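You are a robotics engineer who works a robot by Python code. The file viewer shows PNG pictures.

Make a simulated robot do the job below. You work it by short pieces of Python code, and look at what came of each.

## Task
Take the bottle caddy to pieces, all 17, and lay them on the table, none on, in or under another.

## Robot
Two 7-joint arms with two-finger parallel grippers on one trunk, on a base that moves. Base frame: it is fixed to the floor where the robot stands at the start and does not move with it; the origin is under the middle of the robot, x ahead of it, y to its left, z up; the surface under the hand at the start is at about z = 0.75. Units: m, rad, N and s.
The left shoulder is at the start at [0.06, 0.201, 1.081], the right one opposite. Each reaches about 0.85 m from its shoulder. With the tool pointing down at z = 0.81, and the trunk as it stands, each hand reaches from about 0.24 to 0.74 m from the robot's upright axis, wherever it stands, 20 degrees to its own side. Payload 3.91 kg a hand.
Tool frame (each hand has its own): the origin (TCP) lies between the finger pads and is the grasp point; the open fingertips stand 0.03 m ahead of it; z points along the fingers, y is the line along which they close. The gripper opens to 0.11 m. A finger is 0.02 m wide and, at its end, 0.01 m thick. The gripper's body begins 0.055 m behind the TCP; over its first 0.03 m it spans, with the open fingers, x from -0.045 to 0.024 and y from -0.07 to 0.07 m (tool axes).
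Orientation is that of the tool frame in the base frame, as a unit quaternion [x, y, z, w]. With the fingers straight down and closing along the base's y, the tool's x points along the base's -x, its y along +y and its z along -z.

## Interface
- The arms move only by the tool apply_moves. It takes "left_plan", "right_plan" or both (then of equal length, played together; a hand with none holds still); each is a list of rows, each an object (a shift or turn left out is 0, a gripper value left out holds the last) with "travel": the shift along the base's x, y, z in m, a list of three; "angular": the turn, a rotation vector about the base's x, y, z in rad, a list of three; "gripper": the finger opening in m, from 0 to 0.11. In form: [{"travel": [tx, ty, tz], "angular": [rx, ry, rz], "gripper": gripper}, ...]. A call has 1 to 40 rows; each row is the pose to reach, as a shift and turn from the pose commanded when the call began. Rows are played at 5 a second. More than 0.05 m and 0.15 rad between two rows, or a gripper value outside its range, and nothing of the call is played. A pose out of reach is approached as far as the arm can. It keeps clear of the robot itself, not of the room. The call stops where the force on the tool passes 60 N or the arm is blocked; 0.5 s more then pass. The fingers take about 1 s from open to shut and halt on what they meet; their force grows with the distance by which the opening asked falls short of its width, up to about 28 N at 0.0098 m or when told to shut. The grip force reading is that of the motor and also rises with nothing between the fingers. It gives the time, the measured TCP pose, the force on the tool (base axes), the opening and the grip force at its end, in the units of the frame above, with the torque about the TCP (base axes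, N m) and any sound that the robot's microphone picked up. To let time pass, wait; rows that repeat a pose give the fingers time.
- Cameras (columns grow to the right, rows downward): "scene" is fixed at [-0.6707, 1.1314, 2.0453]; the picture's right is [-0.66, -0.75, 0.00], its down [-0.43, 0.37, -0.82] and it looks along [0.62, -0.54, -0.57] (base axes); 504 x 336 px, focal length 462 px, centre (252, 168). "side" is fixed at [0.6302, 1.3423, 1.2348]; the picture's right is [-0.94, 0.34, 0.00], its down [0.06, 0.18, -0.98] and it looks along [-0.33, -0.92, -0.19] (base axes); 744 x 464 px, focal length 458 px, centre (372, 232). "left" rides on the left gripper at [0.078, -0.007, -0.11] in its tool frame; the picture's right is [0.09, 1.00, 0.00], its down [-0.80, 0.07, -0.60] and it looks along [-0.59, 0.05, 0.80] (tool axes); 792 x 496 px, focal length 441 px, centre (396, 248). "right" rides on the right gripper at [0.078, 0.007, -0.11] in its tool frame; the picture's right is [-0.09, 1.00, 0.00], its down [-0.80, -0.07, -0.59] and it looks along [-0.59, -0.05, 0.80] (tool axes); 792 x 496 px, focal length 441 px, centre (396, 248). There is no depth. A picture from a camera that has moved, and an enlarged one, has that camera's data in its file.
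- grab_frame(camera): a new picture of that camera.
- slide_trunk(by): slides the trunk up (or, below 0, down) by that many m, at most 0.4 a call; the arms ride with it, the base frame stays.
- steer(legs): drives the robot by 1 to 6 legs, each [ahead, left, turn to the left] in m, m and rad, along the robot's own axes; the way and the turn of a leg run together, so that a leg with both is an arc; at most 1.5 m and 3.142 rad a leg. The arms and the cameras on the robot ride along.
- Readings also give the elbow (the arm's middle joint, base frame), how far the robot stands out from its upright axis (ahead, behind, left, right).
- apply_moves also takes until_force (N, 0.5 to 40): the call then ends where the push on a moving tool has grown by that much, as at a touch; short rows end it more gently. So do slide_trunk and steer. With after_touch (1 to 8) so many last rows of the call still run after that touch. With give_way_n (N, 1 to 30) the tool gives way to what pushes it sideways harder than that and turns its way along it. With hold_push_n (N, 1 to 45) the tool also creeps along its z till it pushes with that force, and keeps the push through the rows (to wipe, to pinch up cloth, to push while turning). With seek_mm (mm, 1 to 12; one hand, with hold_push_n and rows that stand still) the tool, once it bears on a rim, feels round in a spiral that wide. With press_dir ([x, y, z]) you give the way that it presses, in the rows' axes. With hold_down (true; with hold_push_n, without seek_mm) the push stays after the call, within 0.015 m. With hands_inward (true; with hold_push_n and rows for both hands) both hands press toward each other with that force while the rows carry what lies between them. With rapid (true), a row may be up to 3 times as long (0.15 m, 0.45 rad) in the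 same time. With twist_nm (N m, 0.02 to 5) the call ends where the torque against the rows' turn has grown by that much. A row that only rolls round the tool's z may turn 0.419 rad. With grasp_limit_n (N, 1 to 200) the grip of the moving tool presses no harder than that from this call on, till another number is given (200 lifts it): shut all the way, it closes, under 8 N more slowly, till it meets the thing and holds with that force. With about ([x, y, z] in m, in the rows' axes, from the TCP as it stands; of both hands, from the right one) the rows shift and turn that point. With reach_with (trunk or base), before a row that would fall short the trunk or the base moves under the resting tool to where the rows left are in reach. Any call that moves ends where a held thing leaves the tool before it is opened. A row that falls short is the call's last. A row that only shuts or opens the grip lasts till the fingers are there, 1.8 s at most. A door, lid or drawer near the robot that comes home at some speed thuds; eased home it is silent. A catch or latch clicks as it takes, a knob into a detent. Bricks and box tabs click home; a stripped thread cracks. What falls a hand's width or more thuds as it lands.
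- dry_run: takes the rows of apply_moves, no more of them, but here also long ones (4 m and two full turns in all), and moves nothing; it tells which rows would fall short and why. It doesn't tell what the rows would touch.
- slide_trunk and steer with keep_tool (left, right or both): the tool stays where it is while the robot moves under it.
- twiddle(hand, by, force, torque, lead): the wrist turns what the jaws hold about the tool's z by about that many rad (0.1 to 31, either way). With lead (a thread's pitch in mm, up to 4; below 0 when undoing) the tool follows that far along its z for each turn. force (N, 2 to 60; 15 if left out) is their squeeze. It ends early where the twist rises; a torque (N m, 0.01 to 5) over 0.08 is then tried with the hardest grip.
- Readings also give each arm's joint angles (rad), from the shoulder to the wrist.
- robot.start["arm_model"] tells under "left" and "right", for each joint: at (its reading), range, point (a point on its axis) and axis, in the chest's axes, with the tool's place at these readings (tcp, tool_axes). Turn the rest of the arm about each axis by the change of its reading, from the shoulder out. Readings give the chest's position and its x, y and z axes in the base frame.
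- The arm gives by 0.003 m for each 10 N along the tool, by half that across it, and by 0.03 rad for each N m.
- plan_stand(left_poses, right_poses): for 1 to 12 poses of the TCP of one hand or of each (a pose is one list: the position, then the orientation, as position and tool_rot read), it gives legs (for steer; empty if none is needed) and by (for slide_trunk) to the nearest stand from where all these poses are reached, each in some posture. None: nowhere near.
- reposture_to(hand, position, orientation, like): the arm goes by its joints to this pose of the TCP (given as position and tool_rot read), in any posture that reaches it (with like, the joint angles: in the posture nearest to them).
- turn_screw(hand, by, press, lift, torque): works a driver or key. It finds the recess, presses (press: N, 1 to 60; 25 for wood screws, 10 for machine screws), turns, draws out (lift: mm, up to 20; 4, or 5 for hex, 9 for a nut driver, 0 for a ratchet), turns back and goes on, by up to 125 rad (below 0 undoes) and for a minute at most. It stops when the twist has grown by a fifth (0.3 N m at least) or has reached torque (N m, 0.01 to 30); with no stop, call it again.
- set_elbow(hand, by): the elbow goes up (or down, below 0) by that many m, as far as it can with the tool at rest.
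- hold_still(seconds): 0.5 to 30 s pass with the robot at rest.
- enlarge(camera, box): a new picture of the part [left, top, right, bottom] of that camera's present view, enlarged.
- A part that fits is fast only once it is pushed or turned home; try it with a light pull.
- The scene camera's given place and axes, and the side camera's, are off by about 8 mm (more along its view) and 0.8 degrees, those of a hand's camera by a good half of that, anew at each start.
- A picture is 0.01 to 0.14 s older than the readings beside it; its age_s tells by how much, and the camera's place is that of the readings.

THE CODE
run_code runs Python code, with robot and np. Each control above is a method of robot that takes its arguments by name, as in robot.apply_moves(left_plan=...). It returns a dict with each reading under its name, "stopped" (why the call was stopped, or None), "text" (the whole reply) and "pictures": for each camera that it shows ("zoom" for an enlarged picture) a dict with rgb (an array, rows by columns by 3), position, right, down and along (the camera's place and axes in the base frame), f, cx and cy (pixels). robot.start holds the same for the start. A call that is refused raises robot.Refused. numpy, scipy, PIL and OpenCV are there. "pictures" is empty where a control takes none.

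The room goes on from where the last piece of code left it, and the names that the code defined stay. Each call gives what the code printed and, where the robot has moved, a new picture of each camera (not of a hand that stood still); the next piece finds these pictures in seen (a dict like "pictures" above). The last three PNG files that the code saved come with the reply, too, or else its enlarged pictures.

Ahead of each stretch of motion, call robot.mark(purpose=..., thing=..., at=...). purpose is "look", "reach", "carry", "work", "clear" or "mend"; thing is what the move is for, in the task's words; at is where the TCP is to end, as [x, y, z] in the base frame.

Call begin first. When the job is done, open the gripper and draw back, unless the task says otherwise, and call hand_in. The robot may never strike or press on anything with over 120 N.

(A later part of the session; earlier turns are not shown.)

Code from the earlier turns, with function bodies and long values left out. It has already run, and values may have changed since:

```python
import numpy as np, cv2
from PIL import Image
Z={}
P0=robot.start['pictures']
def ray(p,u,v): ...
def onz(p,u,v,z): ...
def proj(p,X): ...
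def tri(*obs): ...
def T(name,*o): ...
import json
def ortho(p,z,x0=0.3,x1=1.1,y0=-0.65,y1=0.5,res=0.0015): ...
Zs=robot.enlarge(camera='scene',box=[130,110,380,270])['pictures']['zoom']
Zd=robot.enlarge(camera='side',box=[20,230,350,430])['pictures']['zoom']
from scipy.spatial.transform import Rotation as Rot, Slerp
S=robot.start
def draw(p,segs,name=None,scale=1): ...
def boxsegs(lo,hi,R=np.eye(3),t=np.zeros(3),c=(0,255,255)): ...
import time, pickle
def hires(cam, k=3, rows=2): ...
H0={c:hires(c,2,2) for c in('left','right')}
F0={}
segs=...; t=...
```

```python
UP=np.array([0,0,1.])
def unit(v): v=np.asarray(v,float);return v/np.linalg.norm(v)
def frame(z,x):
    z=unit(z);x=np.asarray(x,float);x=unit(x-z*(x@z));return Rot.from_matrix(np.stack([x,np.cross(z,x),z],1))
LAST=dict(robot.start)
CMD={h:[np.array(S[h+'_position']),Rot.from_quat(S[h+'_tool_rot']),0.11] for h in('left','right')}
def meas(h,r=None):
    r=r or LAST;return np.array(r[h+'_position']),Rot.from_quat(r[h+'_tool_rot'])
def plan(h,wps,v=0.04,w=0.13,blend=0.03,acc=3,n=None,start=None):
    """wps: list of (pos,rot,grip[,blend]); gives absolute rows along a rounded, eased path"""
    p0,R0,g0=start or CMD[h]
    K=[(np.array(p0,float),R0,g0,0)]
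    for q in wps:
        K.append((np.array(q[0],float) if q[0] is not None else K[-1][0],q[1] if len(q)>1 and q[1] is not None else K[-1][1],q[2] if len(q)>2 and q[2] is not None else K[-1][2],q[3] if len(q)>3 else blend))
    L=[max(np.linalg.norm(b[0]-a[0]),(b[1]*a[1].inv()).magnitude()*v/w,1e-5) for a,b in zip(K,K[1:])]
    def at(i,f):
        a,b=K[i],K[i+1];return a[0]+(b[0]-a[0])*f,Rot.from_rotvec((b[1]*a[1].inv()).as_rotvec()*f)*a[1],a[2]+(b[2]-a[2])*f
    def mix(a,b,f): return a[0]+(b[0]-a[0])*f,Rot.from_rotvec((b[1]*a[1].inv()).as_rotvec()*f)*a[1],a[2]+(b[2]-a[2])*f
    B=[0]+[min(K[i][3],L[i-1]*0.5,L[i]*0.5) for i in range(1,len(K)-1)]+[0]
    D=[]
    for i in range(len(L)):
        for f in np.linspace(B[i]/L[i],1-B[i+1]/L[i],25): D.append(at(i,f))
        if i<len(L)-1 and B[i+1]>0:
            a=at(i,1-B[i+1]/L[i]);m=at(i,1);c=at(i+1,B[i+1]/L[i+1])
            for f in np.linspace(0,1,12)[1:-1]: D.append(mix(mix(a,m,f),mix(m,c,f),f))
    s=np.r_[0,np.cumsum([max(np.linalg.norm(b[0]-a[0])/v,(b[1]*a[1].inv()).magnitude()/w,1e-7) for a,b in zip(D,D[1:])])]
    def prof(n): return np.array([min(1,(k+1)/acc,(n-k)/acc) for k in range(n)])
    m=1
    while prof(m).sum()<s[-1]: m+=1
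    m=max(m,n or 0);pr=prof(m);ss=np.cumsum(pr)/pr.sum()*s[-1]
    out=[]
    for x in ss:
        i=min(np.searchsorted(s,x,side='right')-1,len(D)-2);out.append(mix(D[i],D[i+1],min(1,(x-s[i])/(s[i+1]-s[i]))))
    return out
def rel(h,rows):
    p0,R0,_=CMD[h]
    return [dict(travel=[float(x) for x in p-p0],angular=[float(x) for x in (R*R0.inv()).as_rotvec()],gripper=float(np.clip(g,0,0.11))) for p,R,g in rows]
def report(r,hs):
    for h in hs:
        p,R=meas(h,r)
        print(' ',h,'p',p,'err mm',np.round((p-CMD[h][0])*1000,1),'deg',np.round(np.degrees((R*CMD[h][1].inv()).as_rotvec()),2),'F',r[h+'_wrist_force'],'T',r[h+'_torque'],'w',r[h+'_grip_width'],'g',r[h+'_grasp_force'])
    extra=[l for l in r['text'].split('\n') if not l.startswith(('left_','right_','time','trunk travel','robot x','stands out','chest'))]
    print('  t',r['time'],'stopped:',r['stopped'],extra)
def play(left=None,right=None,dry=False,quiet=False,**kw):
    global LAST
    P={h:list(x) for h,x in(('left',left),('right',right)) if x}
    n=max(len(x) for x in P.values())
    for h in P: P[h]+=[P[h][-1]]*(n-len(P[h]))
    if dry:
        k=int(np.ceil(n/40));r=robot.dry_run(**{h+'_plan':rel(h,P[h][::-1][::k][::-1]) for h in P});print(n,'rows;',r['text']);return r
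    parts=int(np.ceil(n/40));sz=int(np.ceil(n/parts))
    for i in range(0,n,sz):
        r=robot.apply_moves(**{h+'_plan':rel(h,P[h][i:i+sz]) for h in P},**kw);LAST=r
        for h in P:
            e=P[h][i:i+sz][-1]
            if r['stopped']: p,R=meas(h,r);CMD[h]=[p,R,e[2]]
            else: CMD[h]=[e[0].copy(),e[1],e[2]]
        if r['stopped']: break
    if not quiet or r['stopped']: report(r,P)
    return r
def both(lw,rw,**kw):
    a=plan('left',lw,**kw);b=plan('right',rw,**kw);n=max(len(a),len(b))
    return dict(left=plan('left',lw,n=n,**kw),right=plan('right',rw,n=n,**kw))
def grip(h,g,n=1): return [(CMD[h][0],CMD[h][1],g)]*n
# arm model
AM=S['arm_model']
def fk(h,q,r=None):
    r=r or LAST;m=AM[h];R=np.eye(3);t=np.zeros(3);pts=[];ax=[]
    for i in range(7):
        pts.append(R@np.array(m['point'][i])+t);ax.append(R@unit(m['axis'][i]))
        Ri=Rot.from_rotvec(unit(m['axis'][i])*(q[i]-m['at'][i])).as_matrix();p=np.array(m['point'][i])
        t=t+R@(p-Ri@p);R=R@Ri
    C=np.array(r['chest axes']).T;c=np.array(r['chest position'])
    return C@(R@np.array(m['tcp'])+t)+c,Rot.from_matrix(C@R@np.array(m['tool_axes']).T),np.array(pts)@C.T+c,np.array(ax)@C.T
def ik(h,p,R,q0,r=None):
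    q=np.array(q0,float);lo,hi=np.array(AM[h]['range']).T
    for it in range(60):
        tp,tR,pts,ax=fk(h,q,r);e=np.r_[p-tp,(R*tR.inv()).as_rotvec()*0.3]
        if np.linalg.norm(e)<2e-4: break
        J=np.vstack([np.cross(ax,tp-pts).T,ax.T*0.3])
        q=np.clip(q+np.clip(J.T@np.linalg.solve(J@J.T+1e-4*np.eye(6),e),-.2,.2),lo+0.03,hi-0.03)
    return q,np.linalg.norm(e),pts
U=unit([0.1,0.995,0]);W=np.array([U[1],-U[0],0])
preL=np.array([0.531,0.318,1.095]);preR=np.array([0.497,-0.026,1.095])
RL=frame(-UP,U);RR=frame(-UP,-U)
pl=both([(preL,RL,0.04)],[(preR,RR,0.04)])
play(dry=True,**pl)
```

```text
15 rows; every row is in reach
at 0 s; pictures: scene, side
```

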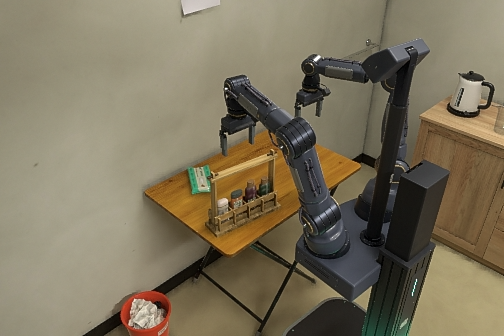

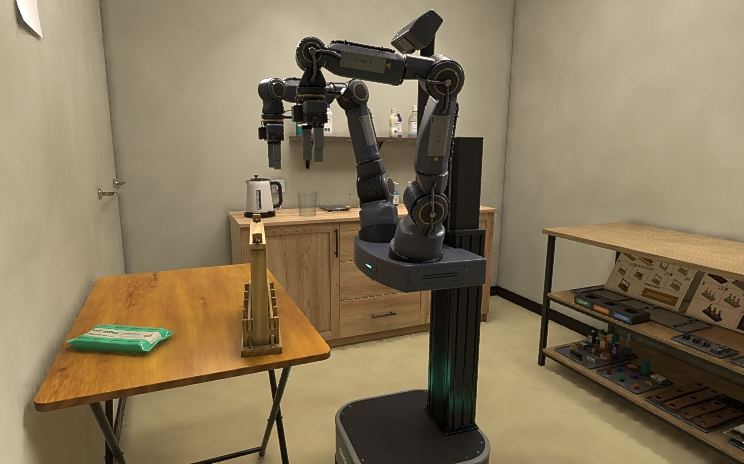

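```python
robot.mark(purpose='reach',thing='the two pegs of the bottle caddy',at=preR.tolist())
r=play(**pl)
print(r['text'])
S1=r
H1={c:hires(c,2,2) for c in('left','right')}
F1={c:robot.enlarge(camera=c,box=[264,110,528,275.33])['pictures']['zoom'] for c in('left','right')}
Image.fromarray(np.hstack([F1['left']['rgb'],F1['right']['rgb']])).save('a.png')
```

```text
left p [0.5307 0.3188 1.0952] err mm [-0.3  0.8  0.2] deg [ 0.01  0.16 -0.1 ] F [-0.9, 0.0, -0.3] T [0.0, 0.01, -0.02] w 0.0399 g 0.0
  right p [ 0.4969 -0.0256  1.0956] err mm [-0.1  0.4  0.6] deg [0.25 0.23 0.15] F [-0.4, 0.4, 0.0] T [0.02, -0.01, 0.02] w 0.0402 g 0.0
  t 4.8 stopped: None ["left joints allow a turn about the tool's z of: [1.396, -5.411]", "right joints allow a turn about the tool's z of: [4.712, -2.269]"]
time: 4.8
left_position: [0.5307, 0.3188, 1.0952]
left_tool_rot: [0.742, 0.67, -0.001, -0.001]
left_wrist_force: [-0.9, 0.0, -0.3]
left_torque: [0.0, 0.01, -0.02]
left_grip_width: 0.0399
left_grasp_force: 0.0
left_joint angles: [0.15, 0.499, 0.124, 1.234, -0.414, 1.41, -1.646]
left_elbow: [0.2178, 0.3279, 1.3513]
right_position: [0.4969, -0.0256, 1.0956]
right_tool_rot: [-0.672, 0.741, 0.003, 0.0]
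right_wrist_force: [-0.4, 0.4, 0.0]
right_torque: [0.02, -0.01, 0.02]
right_grip_width: 0.0402
right_grasp_force: 0.0
right_joint angles: [-0.56, 0.661, -0.098, 1.302, -0.25, 1.349, -0.92]
right_elbow: [0.2339, -0.1907, 1.3695]
left joints allow a turn about the tool's z of: [1.396, -5.411]
right joints allow a turn about the tool's z of: [4.712, -2.269]
trunk travel left (down, up): [-0.525, 0.065]
robot x, y, heading: [-0.0016, 0.0004, -0.001]
stands out: [0.589, 0.287, 0.422, 0.296]
chest position: [0.0015, 0.0006, 1.081]
chest axes: [[1.0, 0.0, -0.0022], [0.0, 1.0, -0.0007], [0.0022, 0.0007, 1.0]]
at 5 s; pictures: scene, right, left, side, a.png
```

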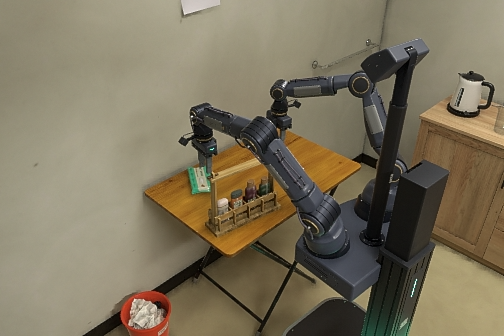

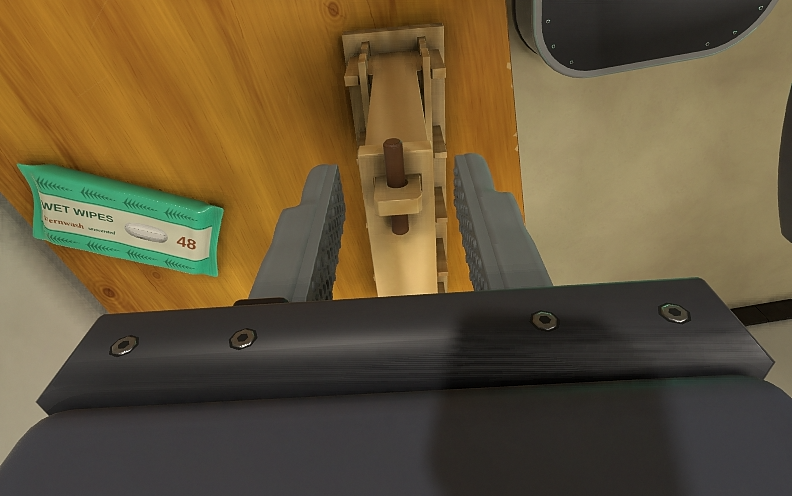

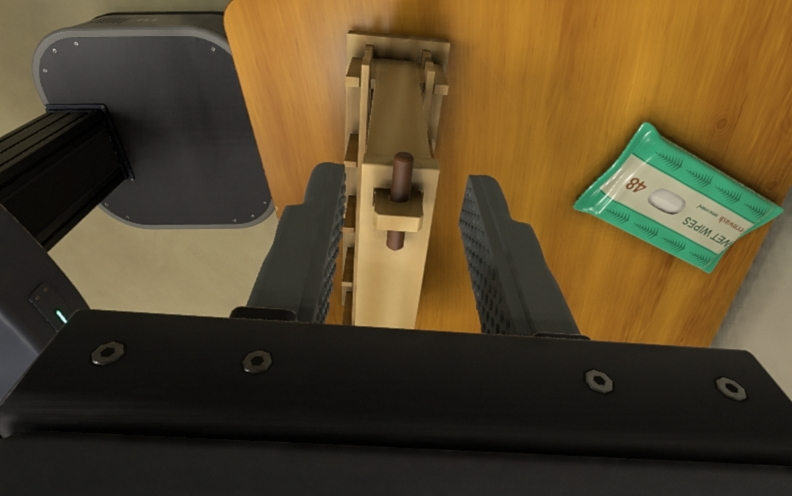

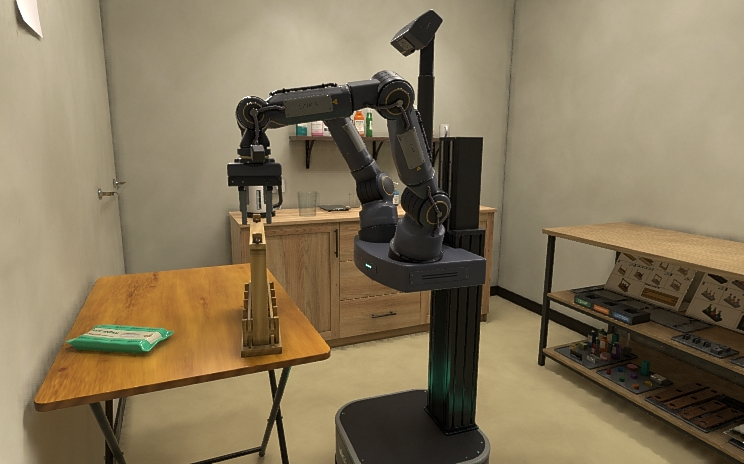

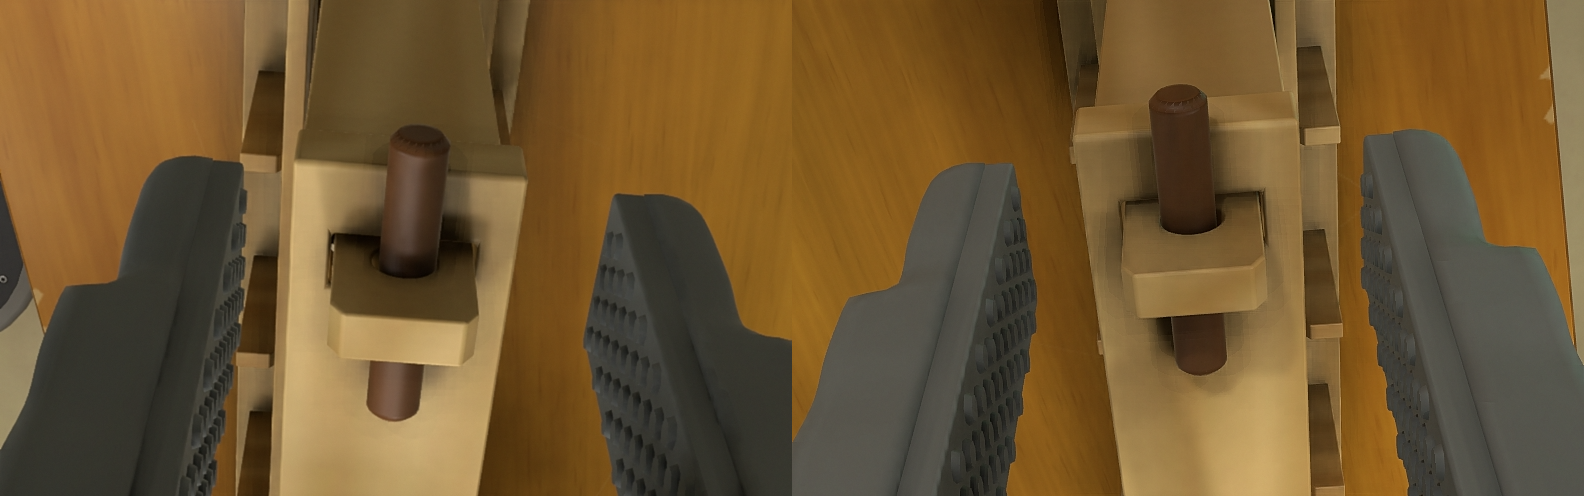

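```python
def gam(rgb,g=0.75): return np.clip((rgb/255.)**g*255,0,255).astype(np.uint8)
Z['L1a']=F1['left'];Z['R1a']=F1['right']
Z['L1b']=robot.enlarge(camera='left',box=[320,20,480,120])['pictures']['zoom']
Z['R1b']=robot.enlarge(camera='right',box=[315,12,475,112])['pictures']['zoom']
Z['L1c']=robot.enlarge(camera='left',box=[325,145,485,245])['pictures']['zoom']
Z['R1c']=robot.enlarge(camera='right',box=[320,130,480,230])['pictures']['zoom']
Z['side3']=robot.enlarge(camera='side',box=[200,160,324,240])['pictures']['zoom']
Z['sc3']=robot.enlarge(camera='scene',box=[190,120,310,200])['pictures']['zoom']
for k in('L1b','R1b','L1c','R1c'): Image.fromarray(gam(Z[k]['rgb'])).save(k+'.png')
```

```text
at 5 s; pictures: R1b.png, L1c.png, R1c.png
```

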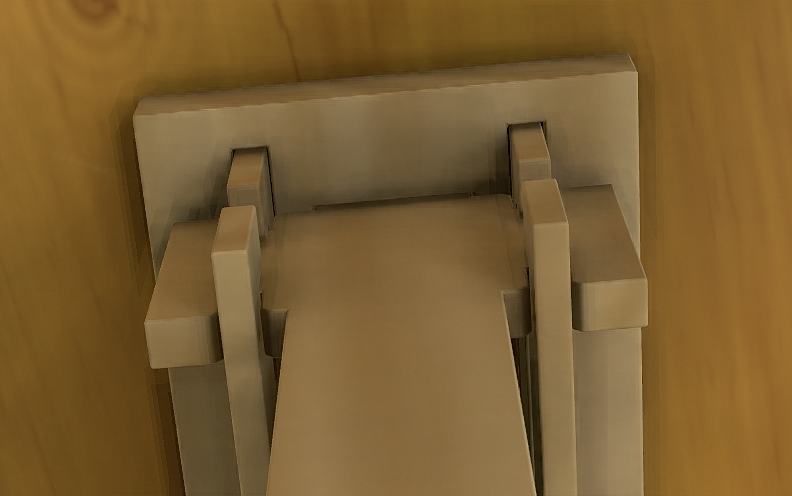

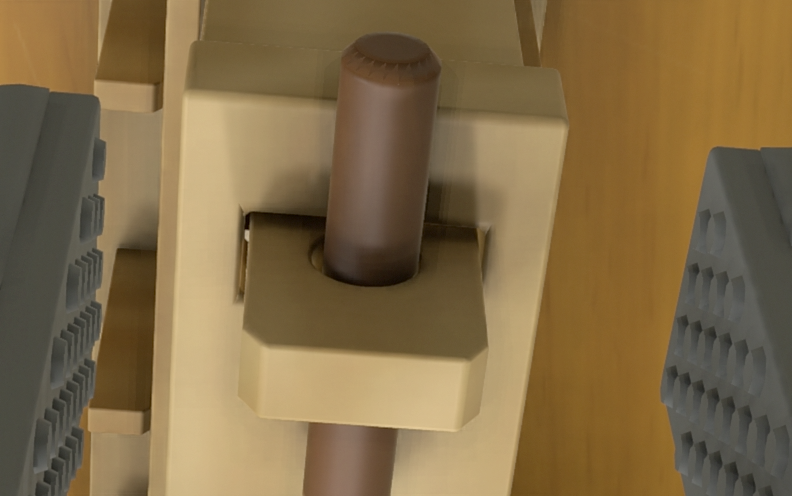

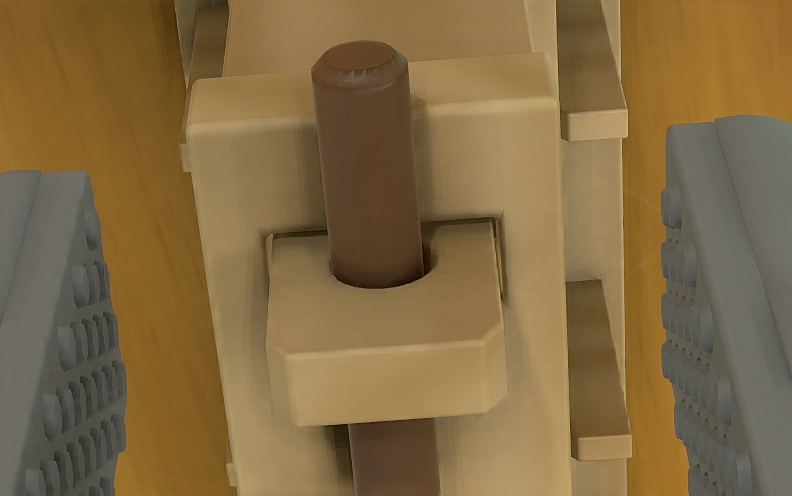

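View /workdir/runs/start0/L1b.png

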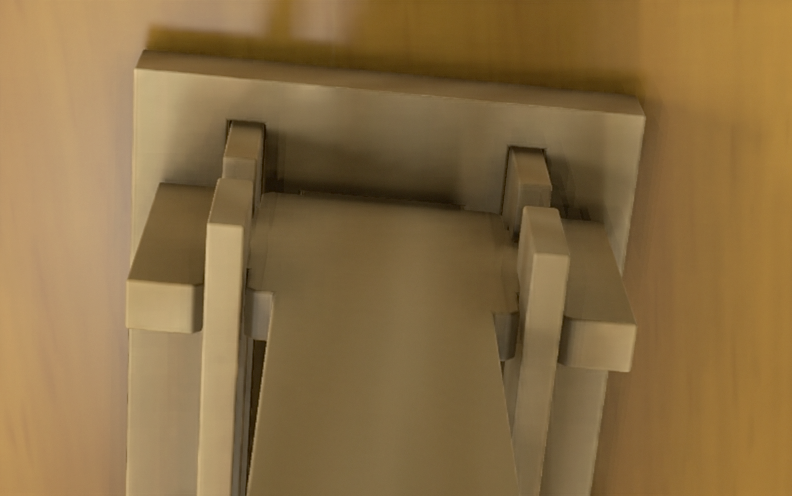

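```python
from scipy.optimize import least_squares
M0=dict(cx=.515,cy=.146,yaw=.1,z0=.745,Lb=.17,Wb=.047,zb=.76,Ls=.16,bs=.025,ts=.006,zu=.835,zub=.8,zl=.785,Ap=.145,tp=.009,Wc=.042,zc=.83,Ws=.018,Ad=.073,td=.006,Lh=.163,Wh=.018,zh=1.013,zhb=1.003,zt=1.04,Wt=.01,
        pad=.0005,fw=.01,ft=.03,dL=0,dR=0,eL=0,eR=0,bh=0,ah=0)
OB=[]
def o(view,expr,u,v,s=1.5): OB.append((view,expr,u,v,s))
def post(s,side,b,z): return f'({s}*Ap+{side}*tp/2,{b},{z})'
def div(i,side,b,z): return f'({i}*Ad+{side}*td/2,{b},{z})'
def bar(s,b,z): return f'({s}*Lh+ah,{b}*Wh+bh,{z})'
def ten(s,side,b): return f'({s}*Ap+{side}*tp/2+{"dL" if s>0 else "dR"},{b}*Wt+{"eL" if s>0 else "eR"},zt)'
V='L1b'
for e,u,v in[('(Lb,-Wb,zb)',135,68),('(Lb,Wb,zb)',646,115),('(Lb,-Wb,z0)',145,50),('(Lb,Wb,z0)',640,98),(post(1,1,'-Wc','zc'),127,281),(post(1,-1,'-Wc','zc'),128,328),(post(1,1,'Wc','zc'),636,323),(post(1,-1,'Wc','zc'),630,372),(post(1,1,'-Wc','zb'),160,183),(post(1,1,'Wc','zb'),603,222),
 ('(Ls,-bs-ts/2,zu)',207,224),('(Ls,-bs+ts/2,zu)',243,226),('(Ls,-bs-ts/2,zub)',219,178),('(Ls,-bs+ts/2,zub)',252,180),('(Ls,bs-ts/2,zu)',534,253),('(Ls,bs+ts/2,zu)',569,256),('(Ls,bs-ts/2,zub)',523,206),('(Ls,bs+ts/2,zub)',558,209),
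 ('(Ls,-bs-ts/2,zl)',224,157),('(Ls,-bs+ts/2,zl)',257,159),('(Ls,bs-ts/2,zl)',520,182),('(Ls,bs+ts/2,zl)',551,185),(post(1,1,'-Ws','zc'),273,292),(post(1,1,'Ws','zc'),492,313)]: o(V,e,u,v)
V='L1c'
for e,u,v in[(bar(1,-1,'zh'),184,90),(bar(1,1,'zh'),569,121),(bar(1,-1,'zhb'),192,41),(bar(1,1,'zhb'),558,68),(ten(1,1,-1),264,346),(ten(1,1,1),468,358),(ten(1,-1,-1),258,417),(ten(1,-1,1),459,432),(div(1,1,'-Wc','zc'),95,81),(div(1,-1,'-Wc','zc'),97,110),(div(0,1,'-Wc','zc'),88,408),(div(0,-1,'-Wc','zc'),89,432)]: o(V,e,u,v,2)
V='R1b'
for e,u,v in[('(-Lb,Wb,zb)',133,115),('(-Lb,-Wb,zb)',638,71),('(-Lb,Wb,z0)',141,98),('(-Lb,-Wb,z0)',629,54),(post(-1,-1,'Wc','zc'),145,320),(post(-1,-1,'-Wc','zc'),647,278),(post(-1,1,'Wc','zc'),151,368),(post(-1,1,'-Wc','zc'),648,326),(post(-1,-1,'Wc','zb'),175,223),(post(-1,-1,'-Wc','zb'),611,185),
 ('(-Ls,bs+ts/2,zu)',212,252),('(-Ls,bs-ts/2,zu)',247,249),('(-Ls,bs+ts/2,zub)',221,208),('(-Ls,bs-ts/2,zub)',255,205),('(-Ls,-bs+ts/2,zu)',533,224),('(-Ls,-bs-ts/2,zu)',568,221),('(-Ls,-bs+ts/2,zub)',522,182),('(-Ls,-bs-ts/2,zub)',556,179),
 ('(-Ls,bs+ts/2,zl)',228,185),('(-Ls,bs-ts/2,zl)',260,183),('(-Ls,-bs+ts/2,zl)',519,161),('(-Ls,-bs-ts/2,zl)',549,158),(post(-1,-1,'Ws','zc'),288,310),(post(-1,-1,'-Ws','zc'),502,291)]: o(V,e,u,v)
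V='R1c'
for e,u,v in[(bar(-1,1,'zh'),187,126),(bar(-1,-1,'zh'),559,97),(bar(-1,1,'zhb'),193,80),(bar(-1,-1,'zhb'),548,52),(ten(-1,-1,1),287,353),(ten(-1,-1,-1),485,342),(ten(-1,1,1),294,426),(ten(-1,1,-1),489,412),(div(-1,-1,'-Wc','zc'),627,108),(div(-1,1,'-Wc','zc'),628,137),(div(0,-1,'-Wc','zc'),631,434),(div(0,1,'-Wc','zc'),632,457)]: o(V,e,u,v,2)
for V,l in {'l1':[(bar(-1,-1,'zh'),102,142),(bar(-1,-1,'zhb'),152,113),(ten(-1,-1,-1),112,270),(ten(-1,-1,1),146,375),(ten(-1,1,-1),165,277),(ten(-1,1,1),200,382)],
 'l2':[(bar(1,-1,'zh'),496,220),(bar(1,-1,'zhb'),492,187),(bar(1,1,'zh'),450,385),(ten(1,-1,-1),372,317),(ten(1,-1,1),351,404),(ten(1,1,-1),414,322),(ten(1,1,1),394,410)],
 'l3':[('(-Lb,-Wb,zb)',206,96),('(-Lb,-Wb,z0)',243,80),('(-Ls,-bs-ts/2,zu)',111,259),('(-Ls,-bs+ts/2,zu)',114,284),(post(-1,-1,'-Wc','zc'),165,202),(post(-1,1,'-Wc','zc'),202,207),(div(-1,-1,'-Wc','zc'),515,265),(div(-1,1,'-Wc','zc'),541,269)],
 'l4':[('(Lb,-Wb,zb)',731,160),('(Lb,-Wb,z0)',727,141),('(Ls,-bs-ts/2,zu)',697,322),('(Ls,-bs+ts/2,zu)',694,345),(post(1,-1,'-Wc','zc'),626,246),(post(1,1,'-Wc','zc'),662,252),(div(1,-1,'-Wc','zc'),321,191),(div(1,1,'-Wc','zc'),345,195),(div(0,-1,'-Wc','zc'),3,130),(div(0,1,'-Wc','zc'),28,134)],
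 'r1':[('(-Lb,-Wb,zb)',212,42),('(-Lb,Wb,zb)',185,259),('(-Ls,-bs-ts/2,zu)',263,128),('(-Ls,-bs+ts/2,zu)',262,144),(post(-1,-1,'-Wc','zc'),296,92),(post(-1,1,'-Wc','zc'),316,91),(div(-1,-1,'-Wc','zc'),488,93),(div(-1,1,'-Wc','zc'),503,93),(div(0,-1,'-Wc','zc'),675,96),(div(0,1,'-Wc','zc'),688,96),(bar(-1,-1,'zh'),378,338),('(-Ls,bs-ts/2,zu)',243,262),('(-Ls,bs+ts/2,zu)',242,276)],
 'side2':[('(Lb,-Wb,zb)',460,387),('(Lb,-Wb,z0)',460,428),('(Lb,Wb,zb)',221,410),('(Lb,Wb,z0)',222,451),(post(1,1,'-Wc','zc'),440,217),(post(1,1,'Wc','zc'),228,235)],
 'side1':[(bar(1,-1,'zh'),388,112),(bar(1,1,'zh'),342,114)],
 'sc1':[('(Lb,-Wb,zb)',101,297),('(Lb,-Wb,z0)',101,317),('(Lb,Wb,zb)',29,224),('(-Lb,-Wb,zb)',486,122)],
 'sc2':[(bar(1,-1,'zh'),78,243),(bar(-1,-1,'zh'),466,93)]}.items():
    for e,u,v in l: o(V,e,u,v,2)
Z['fl0'],Z['fl1']=F0['left'];Z['fr0'],Z['fr1']=F0['right']
INFO={}
for k in('l1','l2','l3','l4','l5','l6','fl0','fl1'): INFO[k]=('left',S,0)
for k in('r1','r2','fr0','fr1'): INFO[k]=('right',S,0)
for k in('L1a','L1b','L1c'): INFO[k]=('left',S1,1)
for k in('R1a','R1b','R1c'): INFO[k]=('right',S1,1)
for k in('side1','side2','side3'): INFO[k]=('side',None,0)
for k in('sc1','sc2','sc3'): INFO[k]=('scene',None,0)
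FO=[('fl0',1,-1,.11,416,91),('fl0',-1,-1,.11,454,395),('fl1',1,1,.11,292,74),('fl1',-1,1,.11,192,354),('fr0',1,-1,.11,433,67),('fr0',-1,-1,.11,520,342),('fr1',1,1,.11,266,74),('fr1',-1,1,.11,225,368),
    ('L1c',1,-1,.04,100,96),('L1c',1,1,.04,711,146),('L1c',-1,1,.04,660,400),('R1c',1,-1,.04,88,171),('R1c',1,1,.04,667,125),('R1a',-1,-1,.04,246,300)]
CAMS=['left','right','side','scene']
def cor(p,d):
    Rc=np.stack([p['right'],p['down'],p['along']],1);q=dict(p);Rn=Rc@Rot.from_rotvec(d[3:6]).as_matrix()
    q['position']=np.array(p['position'])+Rc@d[:3];q['right'],q['down'],q['along']=Rn.T;q['f']=p['f']*(1+d[6]);return q
def cw(m,P):
    P=np.asarray(P,float);u=np.array([np.sin(m['yaw']),np.cos(m['yaw']),0]);w=np.array([u[1],-u[0],0])
    return np.array([m['cx'],m['cy'],0])+P[...,0:1]*u+P[...,1:2]*w+P[...,2:3]*UP
KEYS=list(M0)
def fit(fsig=0.003,show=True):
    code=[compile(e,'','eval') for _,e,_,_,_ in OB]
    VIEWS=sorted({(INFO[v][0],INFO[v][2]) for v,*_ in OB if INFO[v][1] is not None})
    def unpack(x):
        m=dict(zip(KEYS,x));c=x[len(KEYS):len(KEYS)+28].reshape(4,7);n=x[len(KEYS)+28:].reshape(-1,6);return m,dict(zip(CAMS,c)),dict(zip(VIEWS,n))
    def res(x,det=False):
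        m,c,n=unpack(x);out=[];cache={}
        for (v,e,u,w,s),cd in zip(OB,code):
            if v not in cache: cache[v]=cor(Z[v],c[INFO[v][0]]+np.r_[n.get((INFO[v][0],INFO[v][2]),np.zeros(6)),0])
            out+=list((proj(cache[v],cw(m,eval(cd,{},m)))-[u,w])/s)
        for v,sx,sy,g,u,w in FO:
            h,r,_=INFO[v];p,R=meas(h,r)
            out+=list((proj(cor(Z[v],c[h]),p+R.apply([sx*m['fw'],sy*(g/2+m['pad']),m['ft']]))-[u,w])/3)
        if det: return np.array(out).reshape(-1,2)
        out+=[(m['pad']-.0005)/.001,(m['fw']-.01)/.001,(m['ft']-.03)/.001]+[m[k]/.001 for k in('dL','dR','eL','eR','bh','ah')]
        for k in CAMS: out+=list(c[k]/([.004]*3+[.007]*3+[fsig] if k in('left','right') else [.008]*3+[.012]*3+[fsig]))
        for k in VIEWS: out+=list(n[k]/([.0003]*3+[.001]*3))
        return np.array(out)
    x0=np.r_[[M0[k] for k in KEYS],np.zeros(28+6*len(VIEWS))]
    s=least_squares(res,x0,x_scale=1e-3,loss='soft_l1')
    m,c,n=unpack(s.x);sd=np.sqrt(np.diag(np.linalg.pinv(s.jac.T@s.jac)))
    if show:
        print('cost',s.cost,{k:(round(float(m[k]),4),round(float(d)*1000,1)) for k,d in zip(KEYS,sd)})
        for k in c: print(k,c[k])
        d=res(s.x,True);print('rms',np.sqrt((d**2).mean()))
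        for ob,e in zip(OB+FO,d):
            if np.abs(e).max()>2.5: print(ob,e)
    return m,c
M,C=fit(0.003)
M2,C2=fit(0.03)
```

```text
cost 107.98526525329558 {'cx': (0.5137, 0.4), 'cy': (0.1443, 0.5), 'yaw': (0.0953, 1.3), 'z0': (0.7512, 2.0), 'Lb': (0.1672, 0.4), 'Wb': (0.0467, 0.2), 'zb': (0.7686, 1.9), 'Ls': (0.1593, 0.3), 'bs': (0.0259, 0.1), 'ts': (0.0056, 0.1), 'zu': (0.8394, 1.7), 'zub': (0.81, 1.9), 'zl': (0.7938, 2.0), 'Ap': (0.1444, 0.3), 'tp': (0.0076, 0.1), 'Wc': (0.0416, 0.1), 'zc': (0.8345, 1.6), 'Ws': (0.0178, 0.1), 'Ad': (0.0717, 0.2), 'td': (0.0056, 0.3), 'Lh': (0.1611, 0.3), 'Wh': (0.0177, 0.1), 'zh': (1.0171, 1.3), 'zhb': (1.0061, 1.3), 'zt': (1.0393, 1.2), 'Wt': (0.009, 0.1), 'pad': (0.0008, 0.3), 'fw': (0.0097, 0.1), 'ft': (0.03, 1.0), 'dL': (0.0002, 0.3), 'dR': (-0.0001, 0.3), 'eL': (0.0002, 0.2), 'eR': (0.0001, 0.2), 'bh': (0.0002, 0.2), 'ah': (0.0001, 0.2)}
left [-0.004   0.0002  0.0053  0.0054  0.0007 -0.0005  0.0021]
right [-0.0017  0.0037 -0.0024  0.0003  0.0073 -0.0031 -0.003 ]
side [ 0.0004 -0.0006  0.0043  0.0081  0.0031 -0.0077  0.0006]
scene [-0.0044  0.003  -0.0033  0.0092  0.003  -0.0076 -0.0007]
rms 1.7646029144631366
('r1', '(-Lb,-Wb,zb)', 212, 42, 2) [2.5993 0.1623]
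('r1', '(-1*Lh+ah,-1*Wh+bh,zh)', 378, 338, 2) [6.7628 0.6757]
('sc2', '(1*Lh+ah,-1*Wh+bh,zh)', 78, 243, 2) [-3.7203  1.638 ]
('L1c', 1, -1, 0.04, 100, 96) [  3.6047 -14.1516]
('L1c', 1, 1, 0.04, 711, 146) [  2.9306 -13.7802]
('L1c', -1, 1, 0.04, 660, 400) [  3.1331 -17.9053]
cost 106.52013477239596 {'cx': (0.5136, 0.4), 'cy': (0.1442, 0.5), 'yaw': (0.0956, 1.3), 'z0': (0.752, 2.3), 'Lb': (0.1672, 0.5), 'Wb': (0.0467, 0.2), 'zb': (0.7693, 2.2), 'Ls': (0.1592, 0.4), 'bs': (0.0259, 0.1), 'ts': (0.0056, 0.1), 'zu': (0.84, 1.9), 'zub': (0.8106, 2.1), 'zl': (0.7944, 2.2), 'Ap': (0.1444, 0.4), 'tp': (0.0076, 0.1), 'Wc': (0.0416, 0.2), 'zc': (0.8351, 1.9), 'Ws': (0.0178, 0.1), 'Ad': (0.0717, 0.3), 'td': (0.0056, 0.2), 'Lh': (0.1611, 0.3), 'Wh': (0.0176, 0.1), 'zh': (1.0175, 1.4), 'zhb': (1.0065, 1.4), 'zt': (1.0396, 1.3), 'Wt': (0.009, 0.1), 'pad': (0.0007, 0.3), 'fw': (0.0097, 0.1), 'ft': (0.03, 1.0), 'dL': (0.0002, 0.3), 'dR': (-0.0001, 0.3), 'eL': (0.0003, 0.2), 'eR': (0.0002, 0.2), 'bh': (0.0002, 0.2), 'ah': (0.0001, 0.2)}
left [-0.004   0.0001  0.0055  0.0048  0.0005 -0.0003  0.0012]
right [-0.0016  0.0035 -0.0015 -0.0013  0.0066 -0.0029 -0.008 ]
side [ 0.0008 -0.0016  0.0003  0.0074  0.0023 -0.0077  0.0069]
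scene [-0.0041  0.0033 -0.0006  0.0097  0.003  -0.007  -0.0027]
rms 1.7684075631630434
('r1', '(-Lb,-Wb,zb)', 212, 42, 2) [2.6581 0.237 ]
('r1', '(-1*Lh+ah,-1*Wh+bh,zh)', 378, 338, 2) [6.7464 0.5953]
('sc2', '(1*Lh+ah,-1*Wh+bh,zh)', 78, 243, 2) [-3.7588  1.7988]
('L1c', 1, -1, 0.04, 100, 96) [  3.7078 -14.1117]
('L1c', 1, 1, 0.04, 711, 146) [  2.778  -13.8035]
('L1c', -1, 1, 0.04, 660, 400) [  3.0177 -18.0239]
at 5 s; pictures: none, as the robot has not moved
```

```python
for k in('l1','fl0','L1a','L1b','L1c','r1','fr0','R1a','R1c'):
    h,r,_=INFO[k];p,R=meas(h,r);q=Z[k]
    print(k,R.inv().apply(q['position']-p),R.inv().apply(q['right']),R.inv().apply(q['along']),q['f'],q['cx'],q['cy'],q['rgb'].shape)
print(S1['left_position'],S1['left_tool_rot'],S['left_position'],S['left_tool_rot'])
for v,sx,sy,g,u,w in FO:
    h,r,_=INFO[v];p,R=meas(h,r);X=p+R.apply([sx*M['fw'],sy*(g/2+M['pad']),M['ft']])
    print(v,proj(Z[v],X),proj(cor(Z[v],C[h]),X),u,w)
```

```text
l1 [ 0.0793 -0.006  -0.1098] [ 0.0889  0.996  -0.0001] [-0.5925  0.053   0.8038] 2186.1 1964.2 634.9 (496, 792, 3)
fl0 [ 0.0793 -0.006  -0.1098] [ 0.0889  0.996  -0.0001] [-0.5925  0.053   0.8038] 2643.4 1355.6 647.7 (496, 792, 3)
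L1a [ 0.0767 -0.0069 -0.111 ] [ 0.0904  0.9959 -0.0014] [-0.5929  0.055   0.8034] 1322.2 396.0 414.0 (496, 792, 3)
L1b [ 0.0767 -0.0069 -0.111 ] [ 0.0904  0.9959 -0.0014] [-0.5929  0.055   0.8034] 2181.7 376.2 1129.1 (496, 792, 3)
L1c [ 0.0767 -0.0069 -0.111 ] [ 0.0904  0.9959 -0.0014] [-0.5929  0.055   0.8034] 2181.7 351.4 510.4 (496, 792, 3)
r1 [ 0.079   0.0065 -0.1104] [-0.0873  0.9962 -0.0027] [-0.5938 -0.0499  0.803 ] 1150.6 -32.1 621.3 (496, 792, 3)
fr0 [ 0.079   0.0065 -0.1104] [-0.0873  0.9962 -0.0027] [-0.5938 -0.0499  0.803 ] 2643.4 1355.6 527.8 (496, 792, 3)
R1a [ 0.0782  0.0066 -0.1091] [-0.0858  0.9963  0.0017] [-0.5932 -0.0524  0.8034] 1322.2 396.0 414.0 (496, 792, 3)
R1c [ 0.0782  0.0066 -0.1091] [-0.0858  0.9963  0.0017] [-0.5932 -0.0524  0.8034] 2181.7 376.2 584.6 (496, 792, 3)
[0.5307, 0.3188, 1.0952] [0.742, 0.67, -0.001, -0.001] [0.3931, 0.2701, 1.2302] [0.0, 1.0, 0.0, -0.001]
fl0 [379.422  104.2569] [413.7385  94.3098] 416 91
fl0 [420.5651 396.4004] [452.9171 398.284 ] 454 395
fl1 [188.2608  78.9651] [290.3549  76.5281] 292 74
fl1 [ 97.2678 350.2675] [189.4446 358.0443] 192 354
fr0 [406.954  127.3466] [432.2646  69.714 ] 433 67
fr0 [498.7175 399.1459] [519.1226 341.5771] 520 342
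fr1 [272.6502 122.936 ] [263.7852  74.736 ] 266 74
fr1 [232.3685 414.9659] [222.5912 364.4987] 225 368
L1c [63.2636 61.3068] [110.8141  53.5451] 100 96
L1c [651.3898 110.031 ] [719.7917 104.6595] 711 146
L1c [607.4095 342.6239] [669.3992 346.2842] 660 400
R1c [ 75.559  213.8834] [ 89.9476 168.1692] 88 171
R1c [666.454  167.9261] [670.1993 125.071 ] 667 125
R1a [239.8934 329.6727] [246.5807 301.6519] 246 300
at 5 s; pictures: none, as the robot has not moved
```

```python
MOUNT={}
for h,s in(('left',1),('right',-1)):
    rr=unit([s*0.0885,0.996,0]);al=np.array([-0.593,s*0.0527,0.8034]);al=unit(al-rr*(al@rr))
    MOUNT[h]=(np.array([0.078,-s*0.0068,-0.11]),np.stack([rr,np.cross(al,rr),al],1))
def toolof(h,q):
    R=Rot.from_matrix(np.stack([q['right'],q['down'],q['along']],1)@MOUNT[h][1].T);return np.array(q['position'])-R.apply(MOUNT[h][0]),R
for k in('l1','L1a','r1','R1a'):
    h,r,_=INFO[k];p,R=toolof(h,Z[k]);print(k,p,R.as_quat(),meas(h,r)[0])
print(CMD['left'][0],CMD['left'][1].as_quat(),CMD['right'][0],CMD['right'][1].as_quat())
for k,(h,r,i) in list(INFO.items()):
    if r is not None:
        p,R=toolof(h,Z[k]);INFO[k]=(h,{h+'_position':p,h+'_tool_rot':R.as_quat()},i)
OB=[x for x in OB if not(x[0]=='r1' and 'Lh' in x[1]) and not (x[0]=='sc2' and x[2]==78)]
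M,C=fit(0.002)
def CZ(k): return cor(Z[k],C[INFO[k][0]])
def wc(X,m=None):
    m=m or M;u=np.array([np.sin(m['yaw']),np.cos(m['yaw']),0]);w=np.array([u[1],-u[0],0]);d=np.asarray(X)-[m['cx'],m['cy'],0];return np.array([d@u,d@w,d[2]])
def T(name,*o):
    X,e=tri(*[(CZ(k),u,v) for k,u,v in o]); print(name,X,'caddy',wc(X),e); return X
T('pegL out',('L1c',392,50),('l2',523,331))
T('pegL in',('L1a',393,403),('l2',238,289))
T('pegR out',('R1c',360,55),('l1',47,250),('r1',352,410))
T('pegR in',('R1a',408,357),('l1',392,303),('r1',536,412))
T('HAND cap',('l5',155,250),('r1',440,270))
T('NIGHT cap',('l5',500,335),('r1',663,288))
T('ALOE cap',('l6',190,278),('r2',618,264))
```

```text
l1 [0.3917 0.2709 1.23  ] [-0.0002  1.      0.     -0.0013] [0.3931 0.2701 1.2302]
L1a [0.5308 0.3175 1.0962] [ 0.7416  0.6709 -0.0005 -0.0005] [0.5307 0.3188 1.0952]
r1 [ 0.4269 -0.1233  1.1934] [-0.0006  1.      0.0003 -0.0005] [ 0.4278 -0.1234  1.193 ]
R1a [ 0.497  -0.0258  1.0947] [-0.6728  0.7399  0.0024  0.0005] [ 0.4969 -0.0256  1.0956]
[0.531 0.318 1.095] [ 0.7416  0.6708 -0.      0.    ] [ 0.497 -0.026  1.095] [-0.6708  0.7416 -0.      0.    ]
cost 50.49010841342518 {'cx': (0.5141, 0.4), 'cy': (0.1448, 0.4), 'yaw': (0.0954, 1.2), 'z0': (0.7508, 2.0), 'Lb': (0.1677, 0.4), 'Wb': (0.0468, 0.2), 'zb': (0.7681, 1.9), 'Ls': (0.1598, 0.3), 'bs': (0.0259, 0.1), 'ts': (0.0057, 0.1), 'zu': (0.8387, 1.6), 'zub': (0.8094, 1.9), 'zl': (0.7934, 2.0), 'Ap': (0.1448, 0.3), 'tp': (0.0076, 0.1), 'Wc': (0.0417, 0.1), 'zc': (0.8338, 1.6), 'Ws': (0.0179, 0.1), 'Ad': (0.0719, 0.2), 'td': (0.0057, 0.3), 'Lh': (0.1618, 0.3), 'Wh': (0.0177, 0.1), 'zh': (1.0165, 1.2), 'zhb': (1.0054, 1.3), 'zt': (1.0387, 1.2), 'Wt': (0.009, 0.1), 'pad': (0.0009, 0.2), 'fw': (0.0098, 0.1), 'ft': (0.0301, 1.0), 'dL': (0.0004, 0.3), 'dR':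 (-0.0004, 0.3), 'eL': (0.0002, 0.2), 'eR': (0.0001, 0.2), 'bh': (0.0002, 0.2), 'ah': (0.0001, 0.2)}
left [-0.0033 -0.0012  0.0048  0.0033  0.0011 -0.0007  0.0007]
right [-0.0019  0.0029 -0.0039 -0.0016  0.0084 -0.003  -0.0007]
side [ 0.0004 -0.0001  0.0044  0.0078  0.003  -0.0078  0.0003]
scene [ 0.0001 -0.0003 -0.0063  0.0075  0.0009 -0.0043 -0.0006]
rms 0.6425890559701024
('l3', '(-Lb,-Wb,z0)', 243, 80, 2) [-2.7588  0.2875]
('r1', '(-Lb,-Wb,zb)', 212, 42, 2) [2.7496 0.1171]
('L1c', -1, 1, 0.04, 660, 400) [ 0.2695 -5.4878]
pegL out [0.5303 0.3139 1.0228] caddy [0.1699 0.     1.0228] [1.5, 1.5]
pegL in [0.5263 0.2645 1.0216] caddy [0.1202 0.0007 1.0216] [0.7, 0.7]
pegR out [ 0.4978 -0.0245  1.0223] caddy [-0.1701 -0.0001  1.0223] [1.2, 1.1, 0.8]
pegR in [0.5031 0.0254 1.0209] caddy [-0.1199  0.0004  1.0209] [1.6, 0.9, 1.7]
HAND cap [0.5031 0.0377 0.9106] caddy [-0.1077 -0.0008  0.9106] [0.6, 0.6]
NIGHT cap [0.5096 0.1096 0.9244] caddy [-0.0355 -0.0011  0.9244] [1.3, 1.3]
ALOE cap [0.5167 0.1814 0.8999] caddy [ 0.0366 -0.0009  0.8999] [0.4, 0.4]
at 5 s; pictures: none, as the robot has not moved
```

```python
U=np.array([np.sin(M['yaw']),np.cos(M['yaw']),0]);W=np.array([U[1],-U[0],0])
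def cp(a,b,z): return cw(M,[a,b,z])
RL=frame(-UP,U);RR=frame(-UP,-U)
gL=cp(0.162,0.0002,1.0472);gR=cp(-0.162,0.0001,1.048)
robot.mark(purpose='reach',thing='the two pegs',at=gR.tolist())
r=play(**both([(gL+[0,0,0.025],RL,0.026),(gL,RL,0.022)],[(gR+[0,0,0.025],RR,0.026),(gR,RR,0.022)],v=0.015))
def snap(cam,box=None):
    p=robot.enlarge(camera=cam,box=box)['pictures']['zoom'] if box else robot.grab_frame(camera=cam)['pictures'][cam]
    return p
def CC(cam,p): return cor(p,C[cam])
def cbox(lo,hi,c=(0,255,255)):
    return boxsegs(lo,hi,np.stack([U,W,UP],1),np.array([M['cx'],M['cy'],0]),c)
Z['L2c']=snap('left',[316,140,476,240]);Z['R2c']=snap('right',[316,125,476,225])
segs=cbox([-M['Lh'],-M['Wh'],M['zhb']],[M['Lh'],M['Wh'],M['zh']])
for s in(1,-1): segs+=cbox([s*M['Ap']-M['tp']/2,-M['Wt'],M['zh']],[s*M['Ap']+M['tp']/2,M['Wt'],M['zt']],(0,255,0))
Image.fromarray(np.hstack([draw(CC('left',Z['L2c']),segs),draw(CC('right',Z['R2c']),segs)])).save('a.png')
for h,k in(('left','L2c'),('right','R2c')): print(toolof(h,Z[k])[0],wc(toolof(h,Z[k])[0]))
```

```text
left p [0.5277 0.3062 1.0462] err mm [-2.   0.1 -1. ] deg [0.08 0.08 0.2 ] F [-0.9, -0.6, 0.1] T [-0.03, -0.04, 0.01] w 0.0225 g 0.1
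  right p [ 0.4967 -0.0175  1.0472] err mm [-2.1 -1.1 -0.8] deg [0.1  0.4  0.04] F [0.2, 0.2, -0.1] T [0.0, 0.0, 0.03] w 0.0224 g 0.0
  t 7.6 stopped: None ["left joints allow a turn about the tool's z of: [1.571, -5.585]", "right joints allow a turn about the tool's z of: [4.712, -2.443]"]
[0.5279 0.3066 1.0475] [ 0.1624 -0.0017  1.0475]
[ 0.4962 -0.0167  1.0474] [-0.1625 -0.0024  1.0474]
at 8 s; pictures: scene, right, left, side, a.png
```

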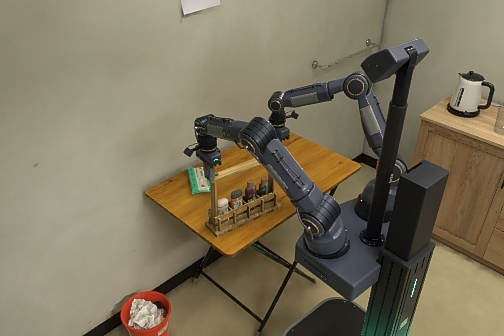

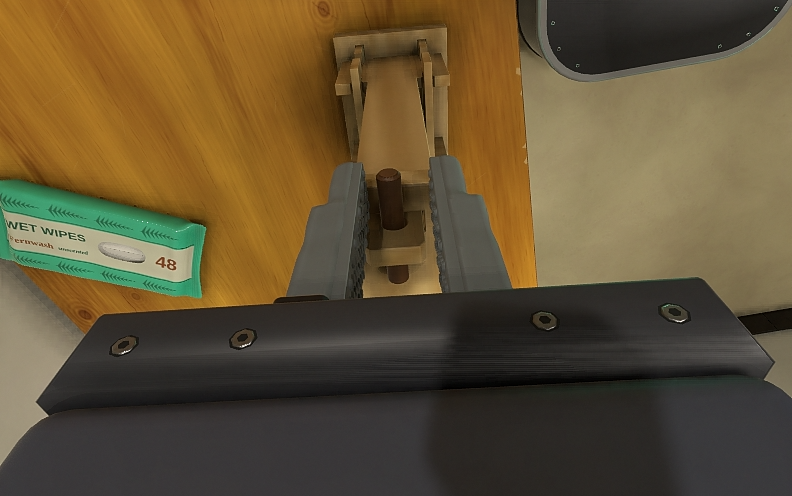

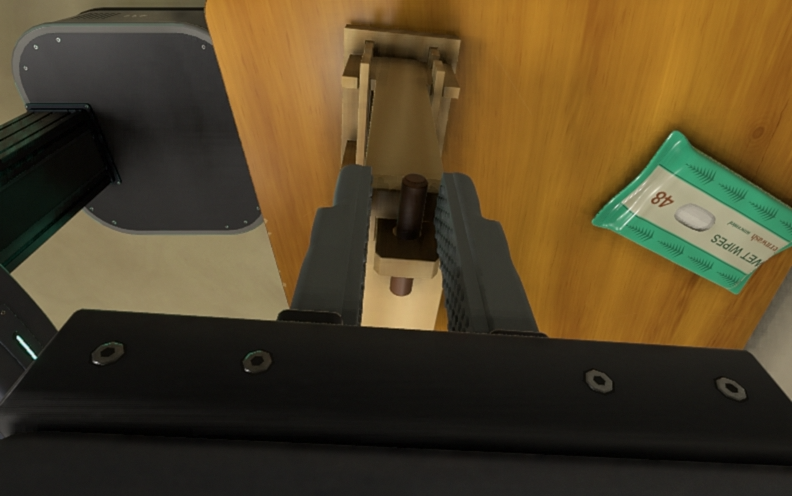

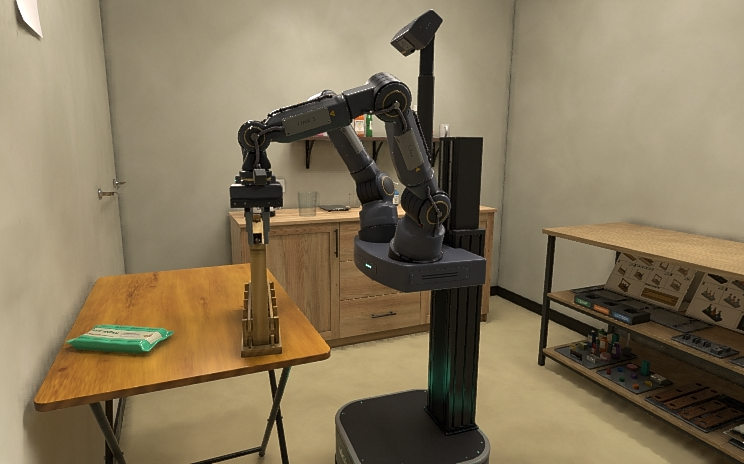

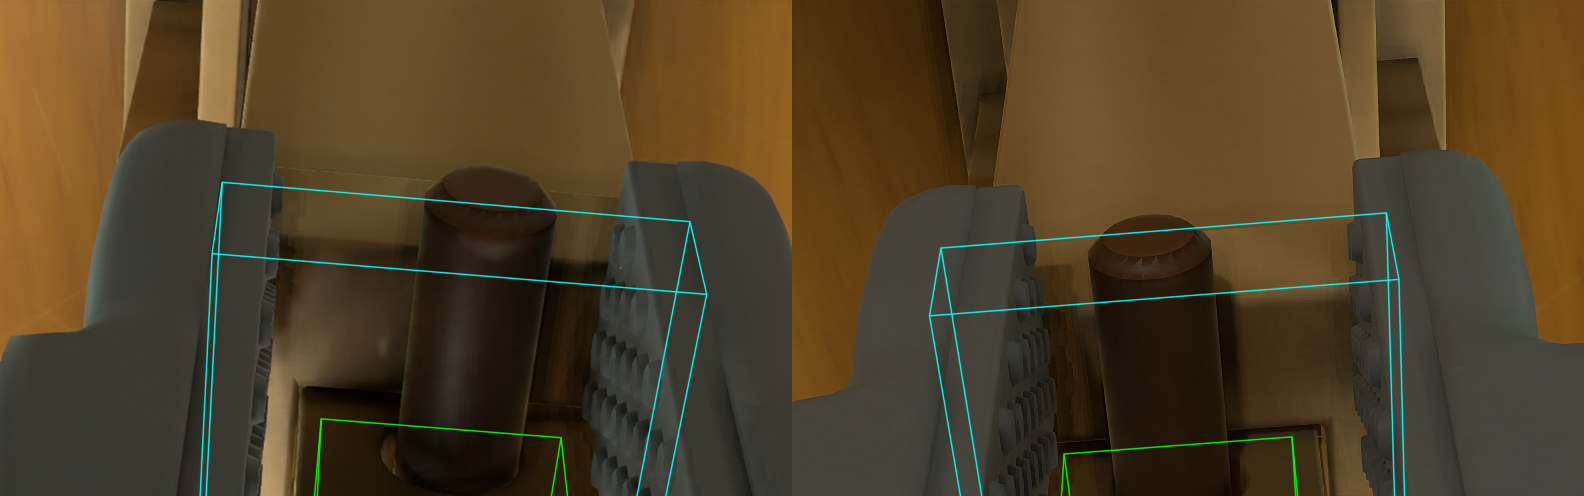

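```python
gL=gL+W*0.0026;gR=gR+W*0.0026
r=play(left=[(gL,RL,0.016),(gL,RL,0.0),(gL,RL,0.0)],right=[(gR,RR,0.016),(gR,RR,0.0),(gR,RR,0.0)])
if not r['stopped'] and min(r['left_grip_width'],r['right_grip_width'])>0.003:
    robot.mark(purpose='work',thing='the two pegs, drawn out of the posts',at=(gR-U*0.04).tolist())
    r=play(**both([(gL+U*0.04,RL,0)],[(gR-U*0.04,RR,0)],v=0.005,acc=2),until_force=10)
Z['L3c']=snap('left',[316,150,516,320]);Z['R3c']=snap('right',[296,135,496,305])
Image.fromarray(np.hstack([Z['L3c']['rgb'],Z['R3c']['rgb']])).save('a.png')
```

```text
left p [0.5302 0.3049 1.0463] err mm [-2.1 -0.9 -0.9] deg [-0.25 -0.07  0.2 ] F [-1.3, 0.2, 0.5] T [0.03, 0.03, -0.01] w 0.0078 g 28.4
  right p [ 0.5006 -0.0164  1.0486] err mm [-0.8  0.3  0.6] deg [ 0.1   0.4  -0.05] F [-0.1, -0.3, 2.0] T [0.02, 0.04, 0.02] w 0.0078 g 27.6
  t 8.4 stopped: None ["left joints allow a turn about the tool's z of: [1.571, -5.585]", "right joints allow a turn about the tool's z of: [4.712, -2.443]"]
  left p [0.5332 0.3461 1.048 ] err mm [-2.9  0.4  0.8] deg [-0.25 -0.23  0.2 ] F [0.7, 0.5, 0.7] T [-0.01, 0.01, 0.05] w 0.0078 g 28.1
  right p [ 0.4957 -0.0574  1.0491] err mm [-1.9 -0.9  1.1] deg [ 0.1   0.4  -0.05] F [-0.8, 0.5, -0.9] T [0.0, -0.02, -0.01] w 0.0078 g 28.0
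  t 10.9 stopped: None ["left joints allow a turn about the tool's z of: [1.396, -5.585]", "right joints allow a turn about the tool's z of: [4.887, -2.269]"]
at 11 s; pictures: scene, right, left, side, a.png
```

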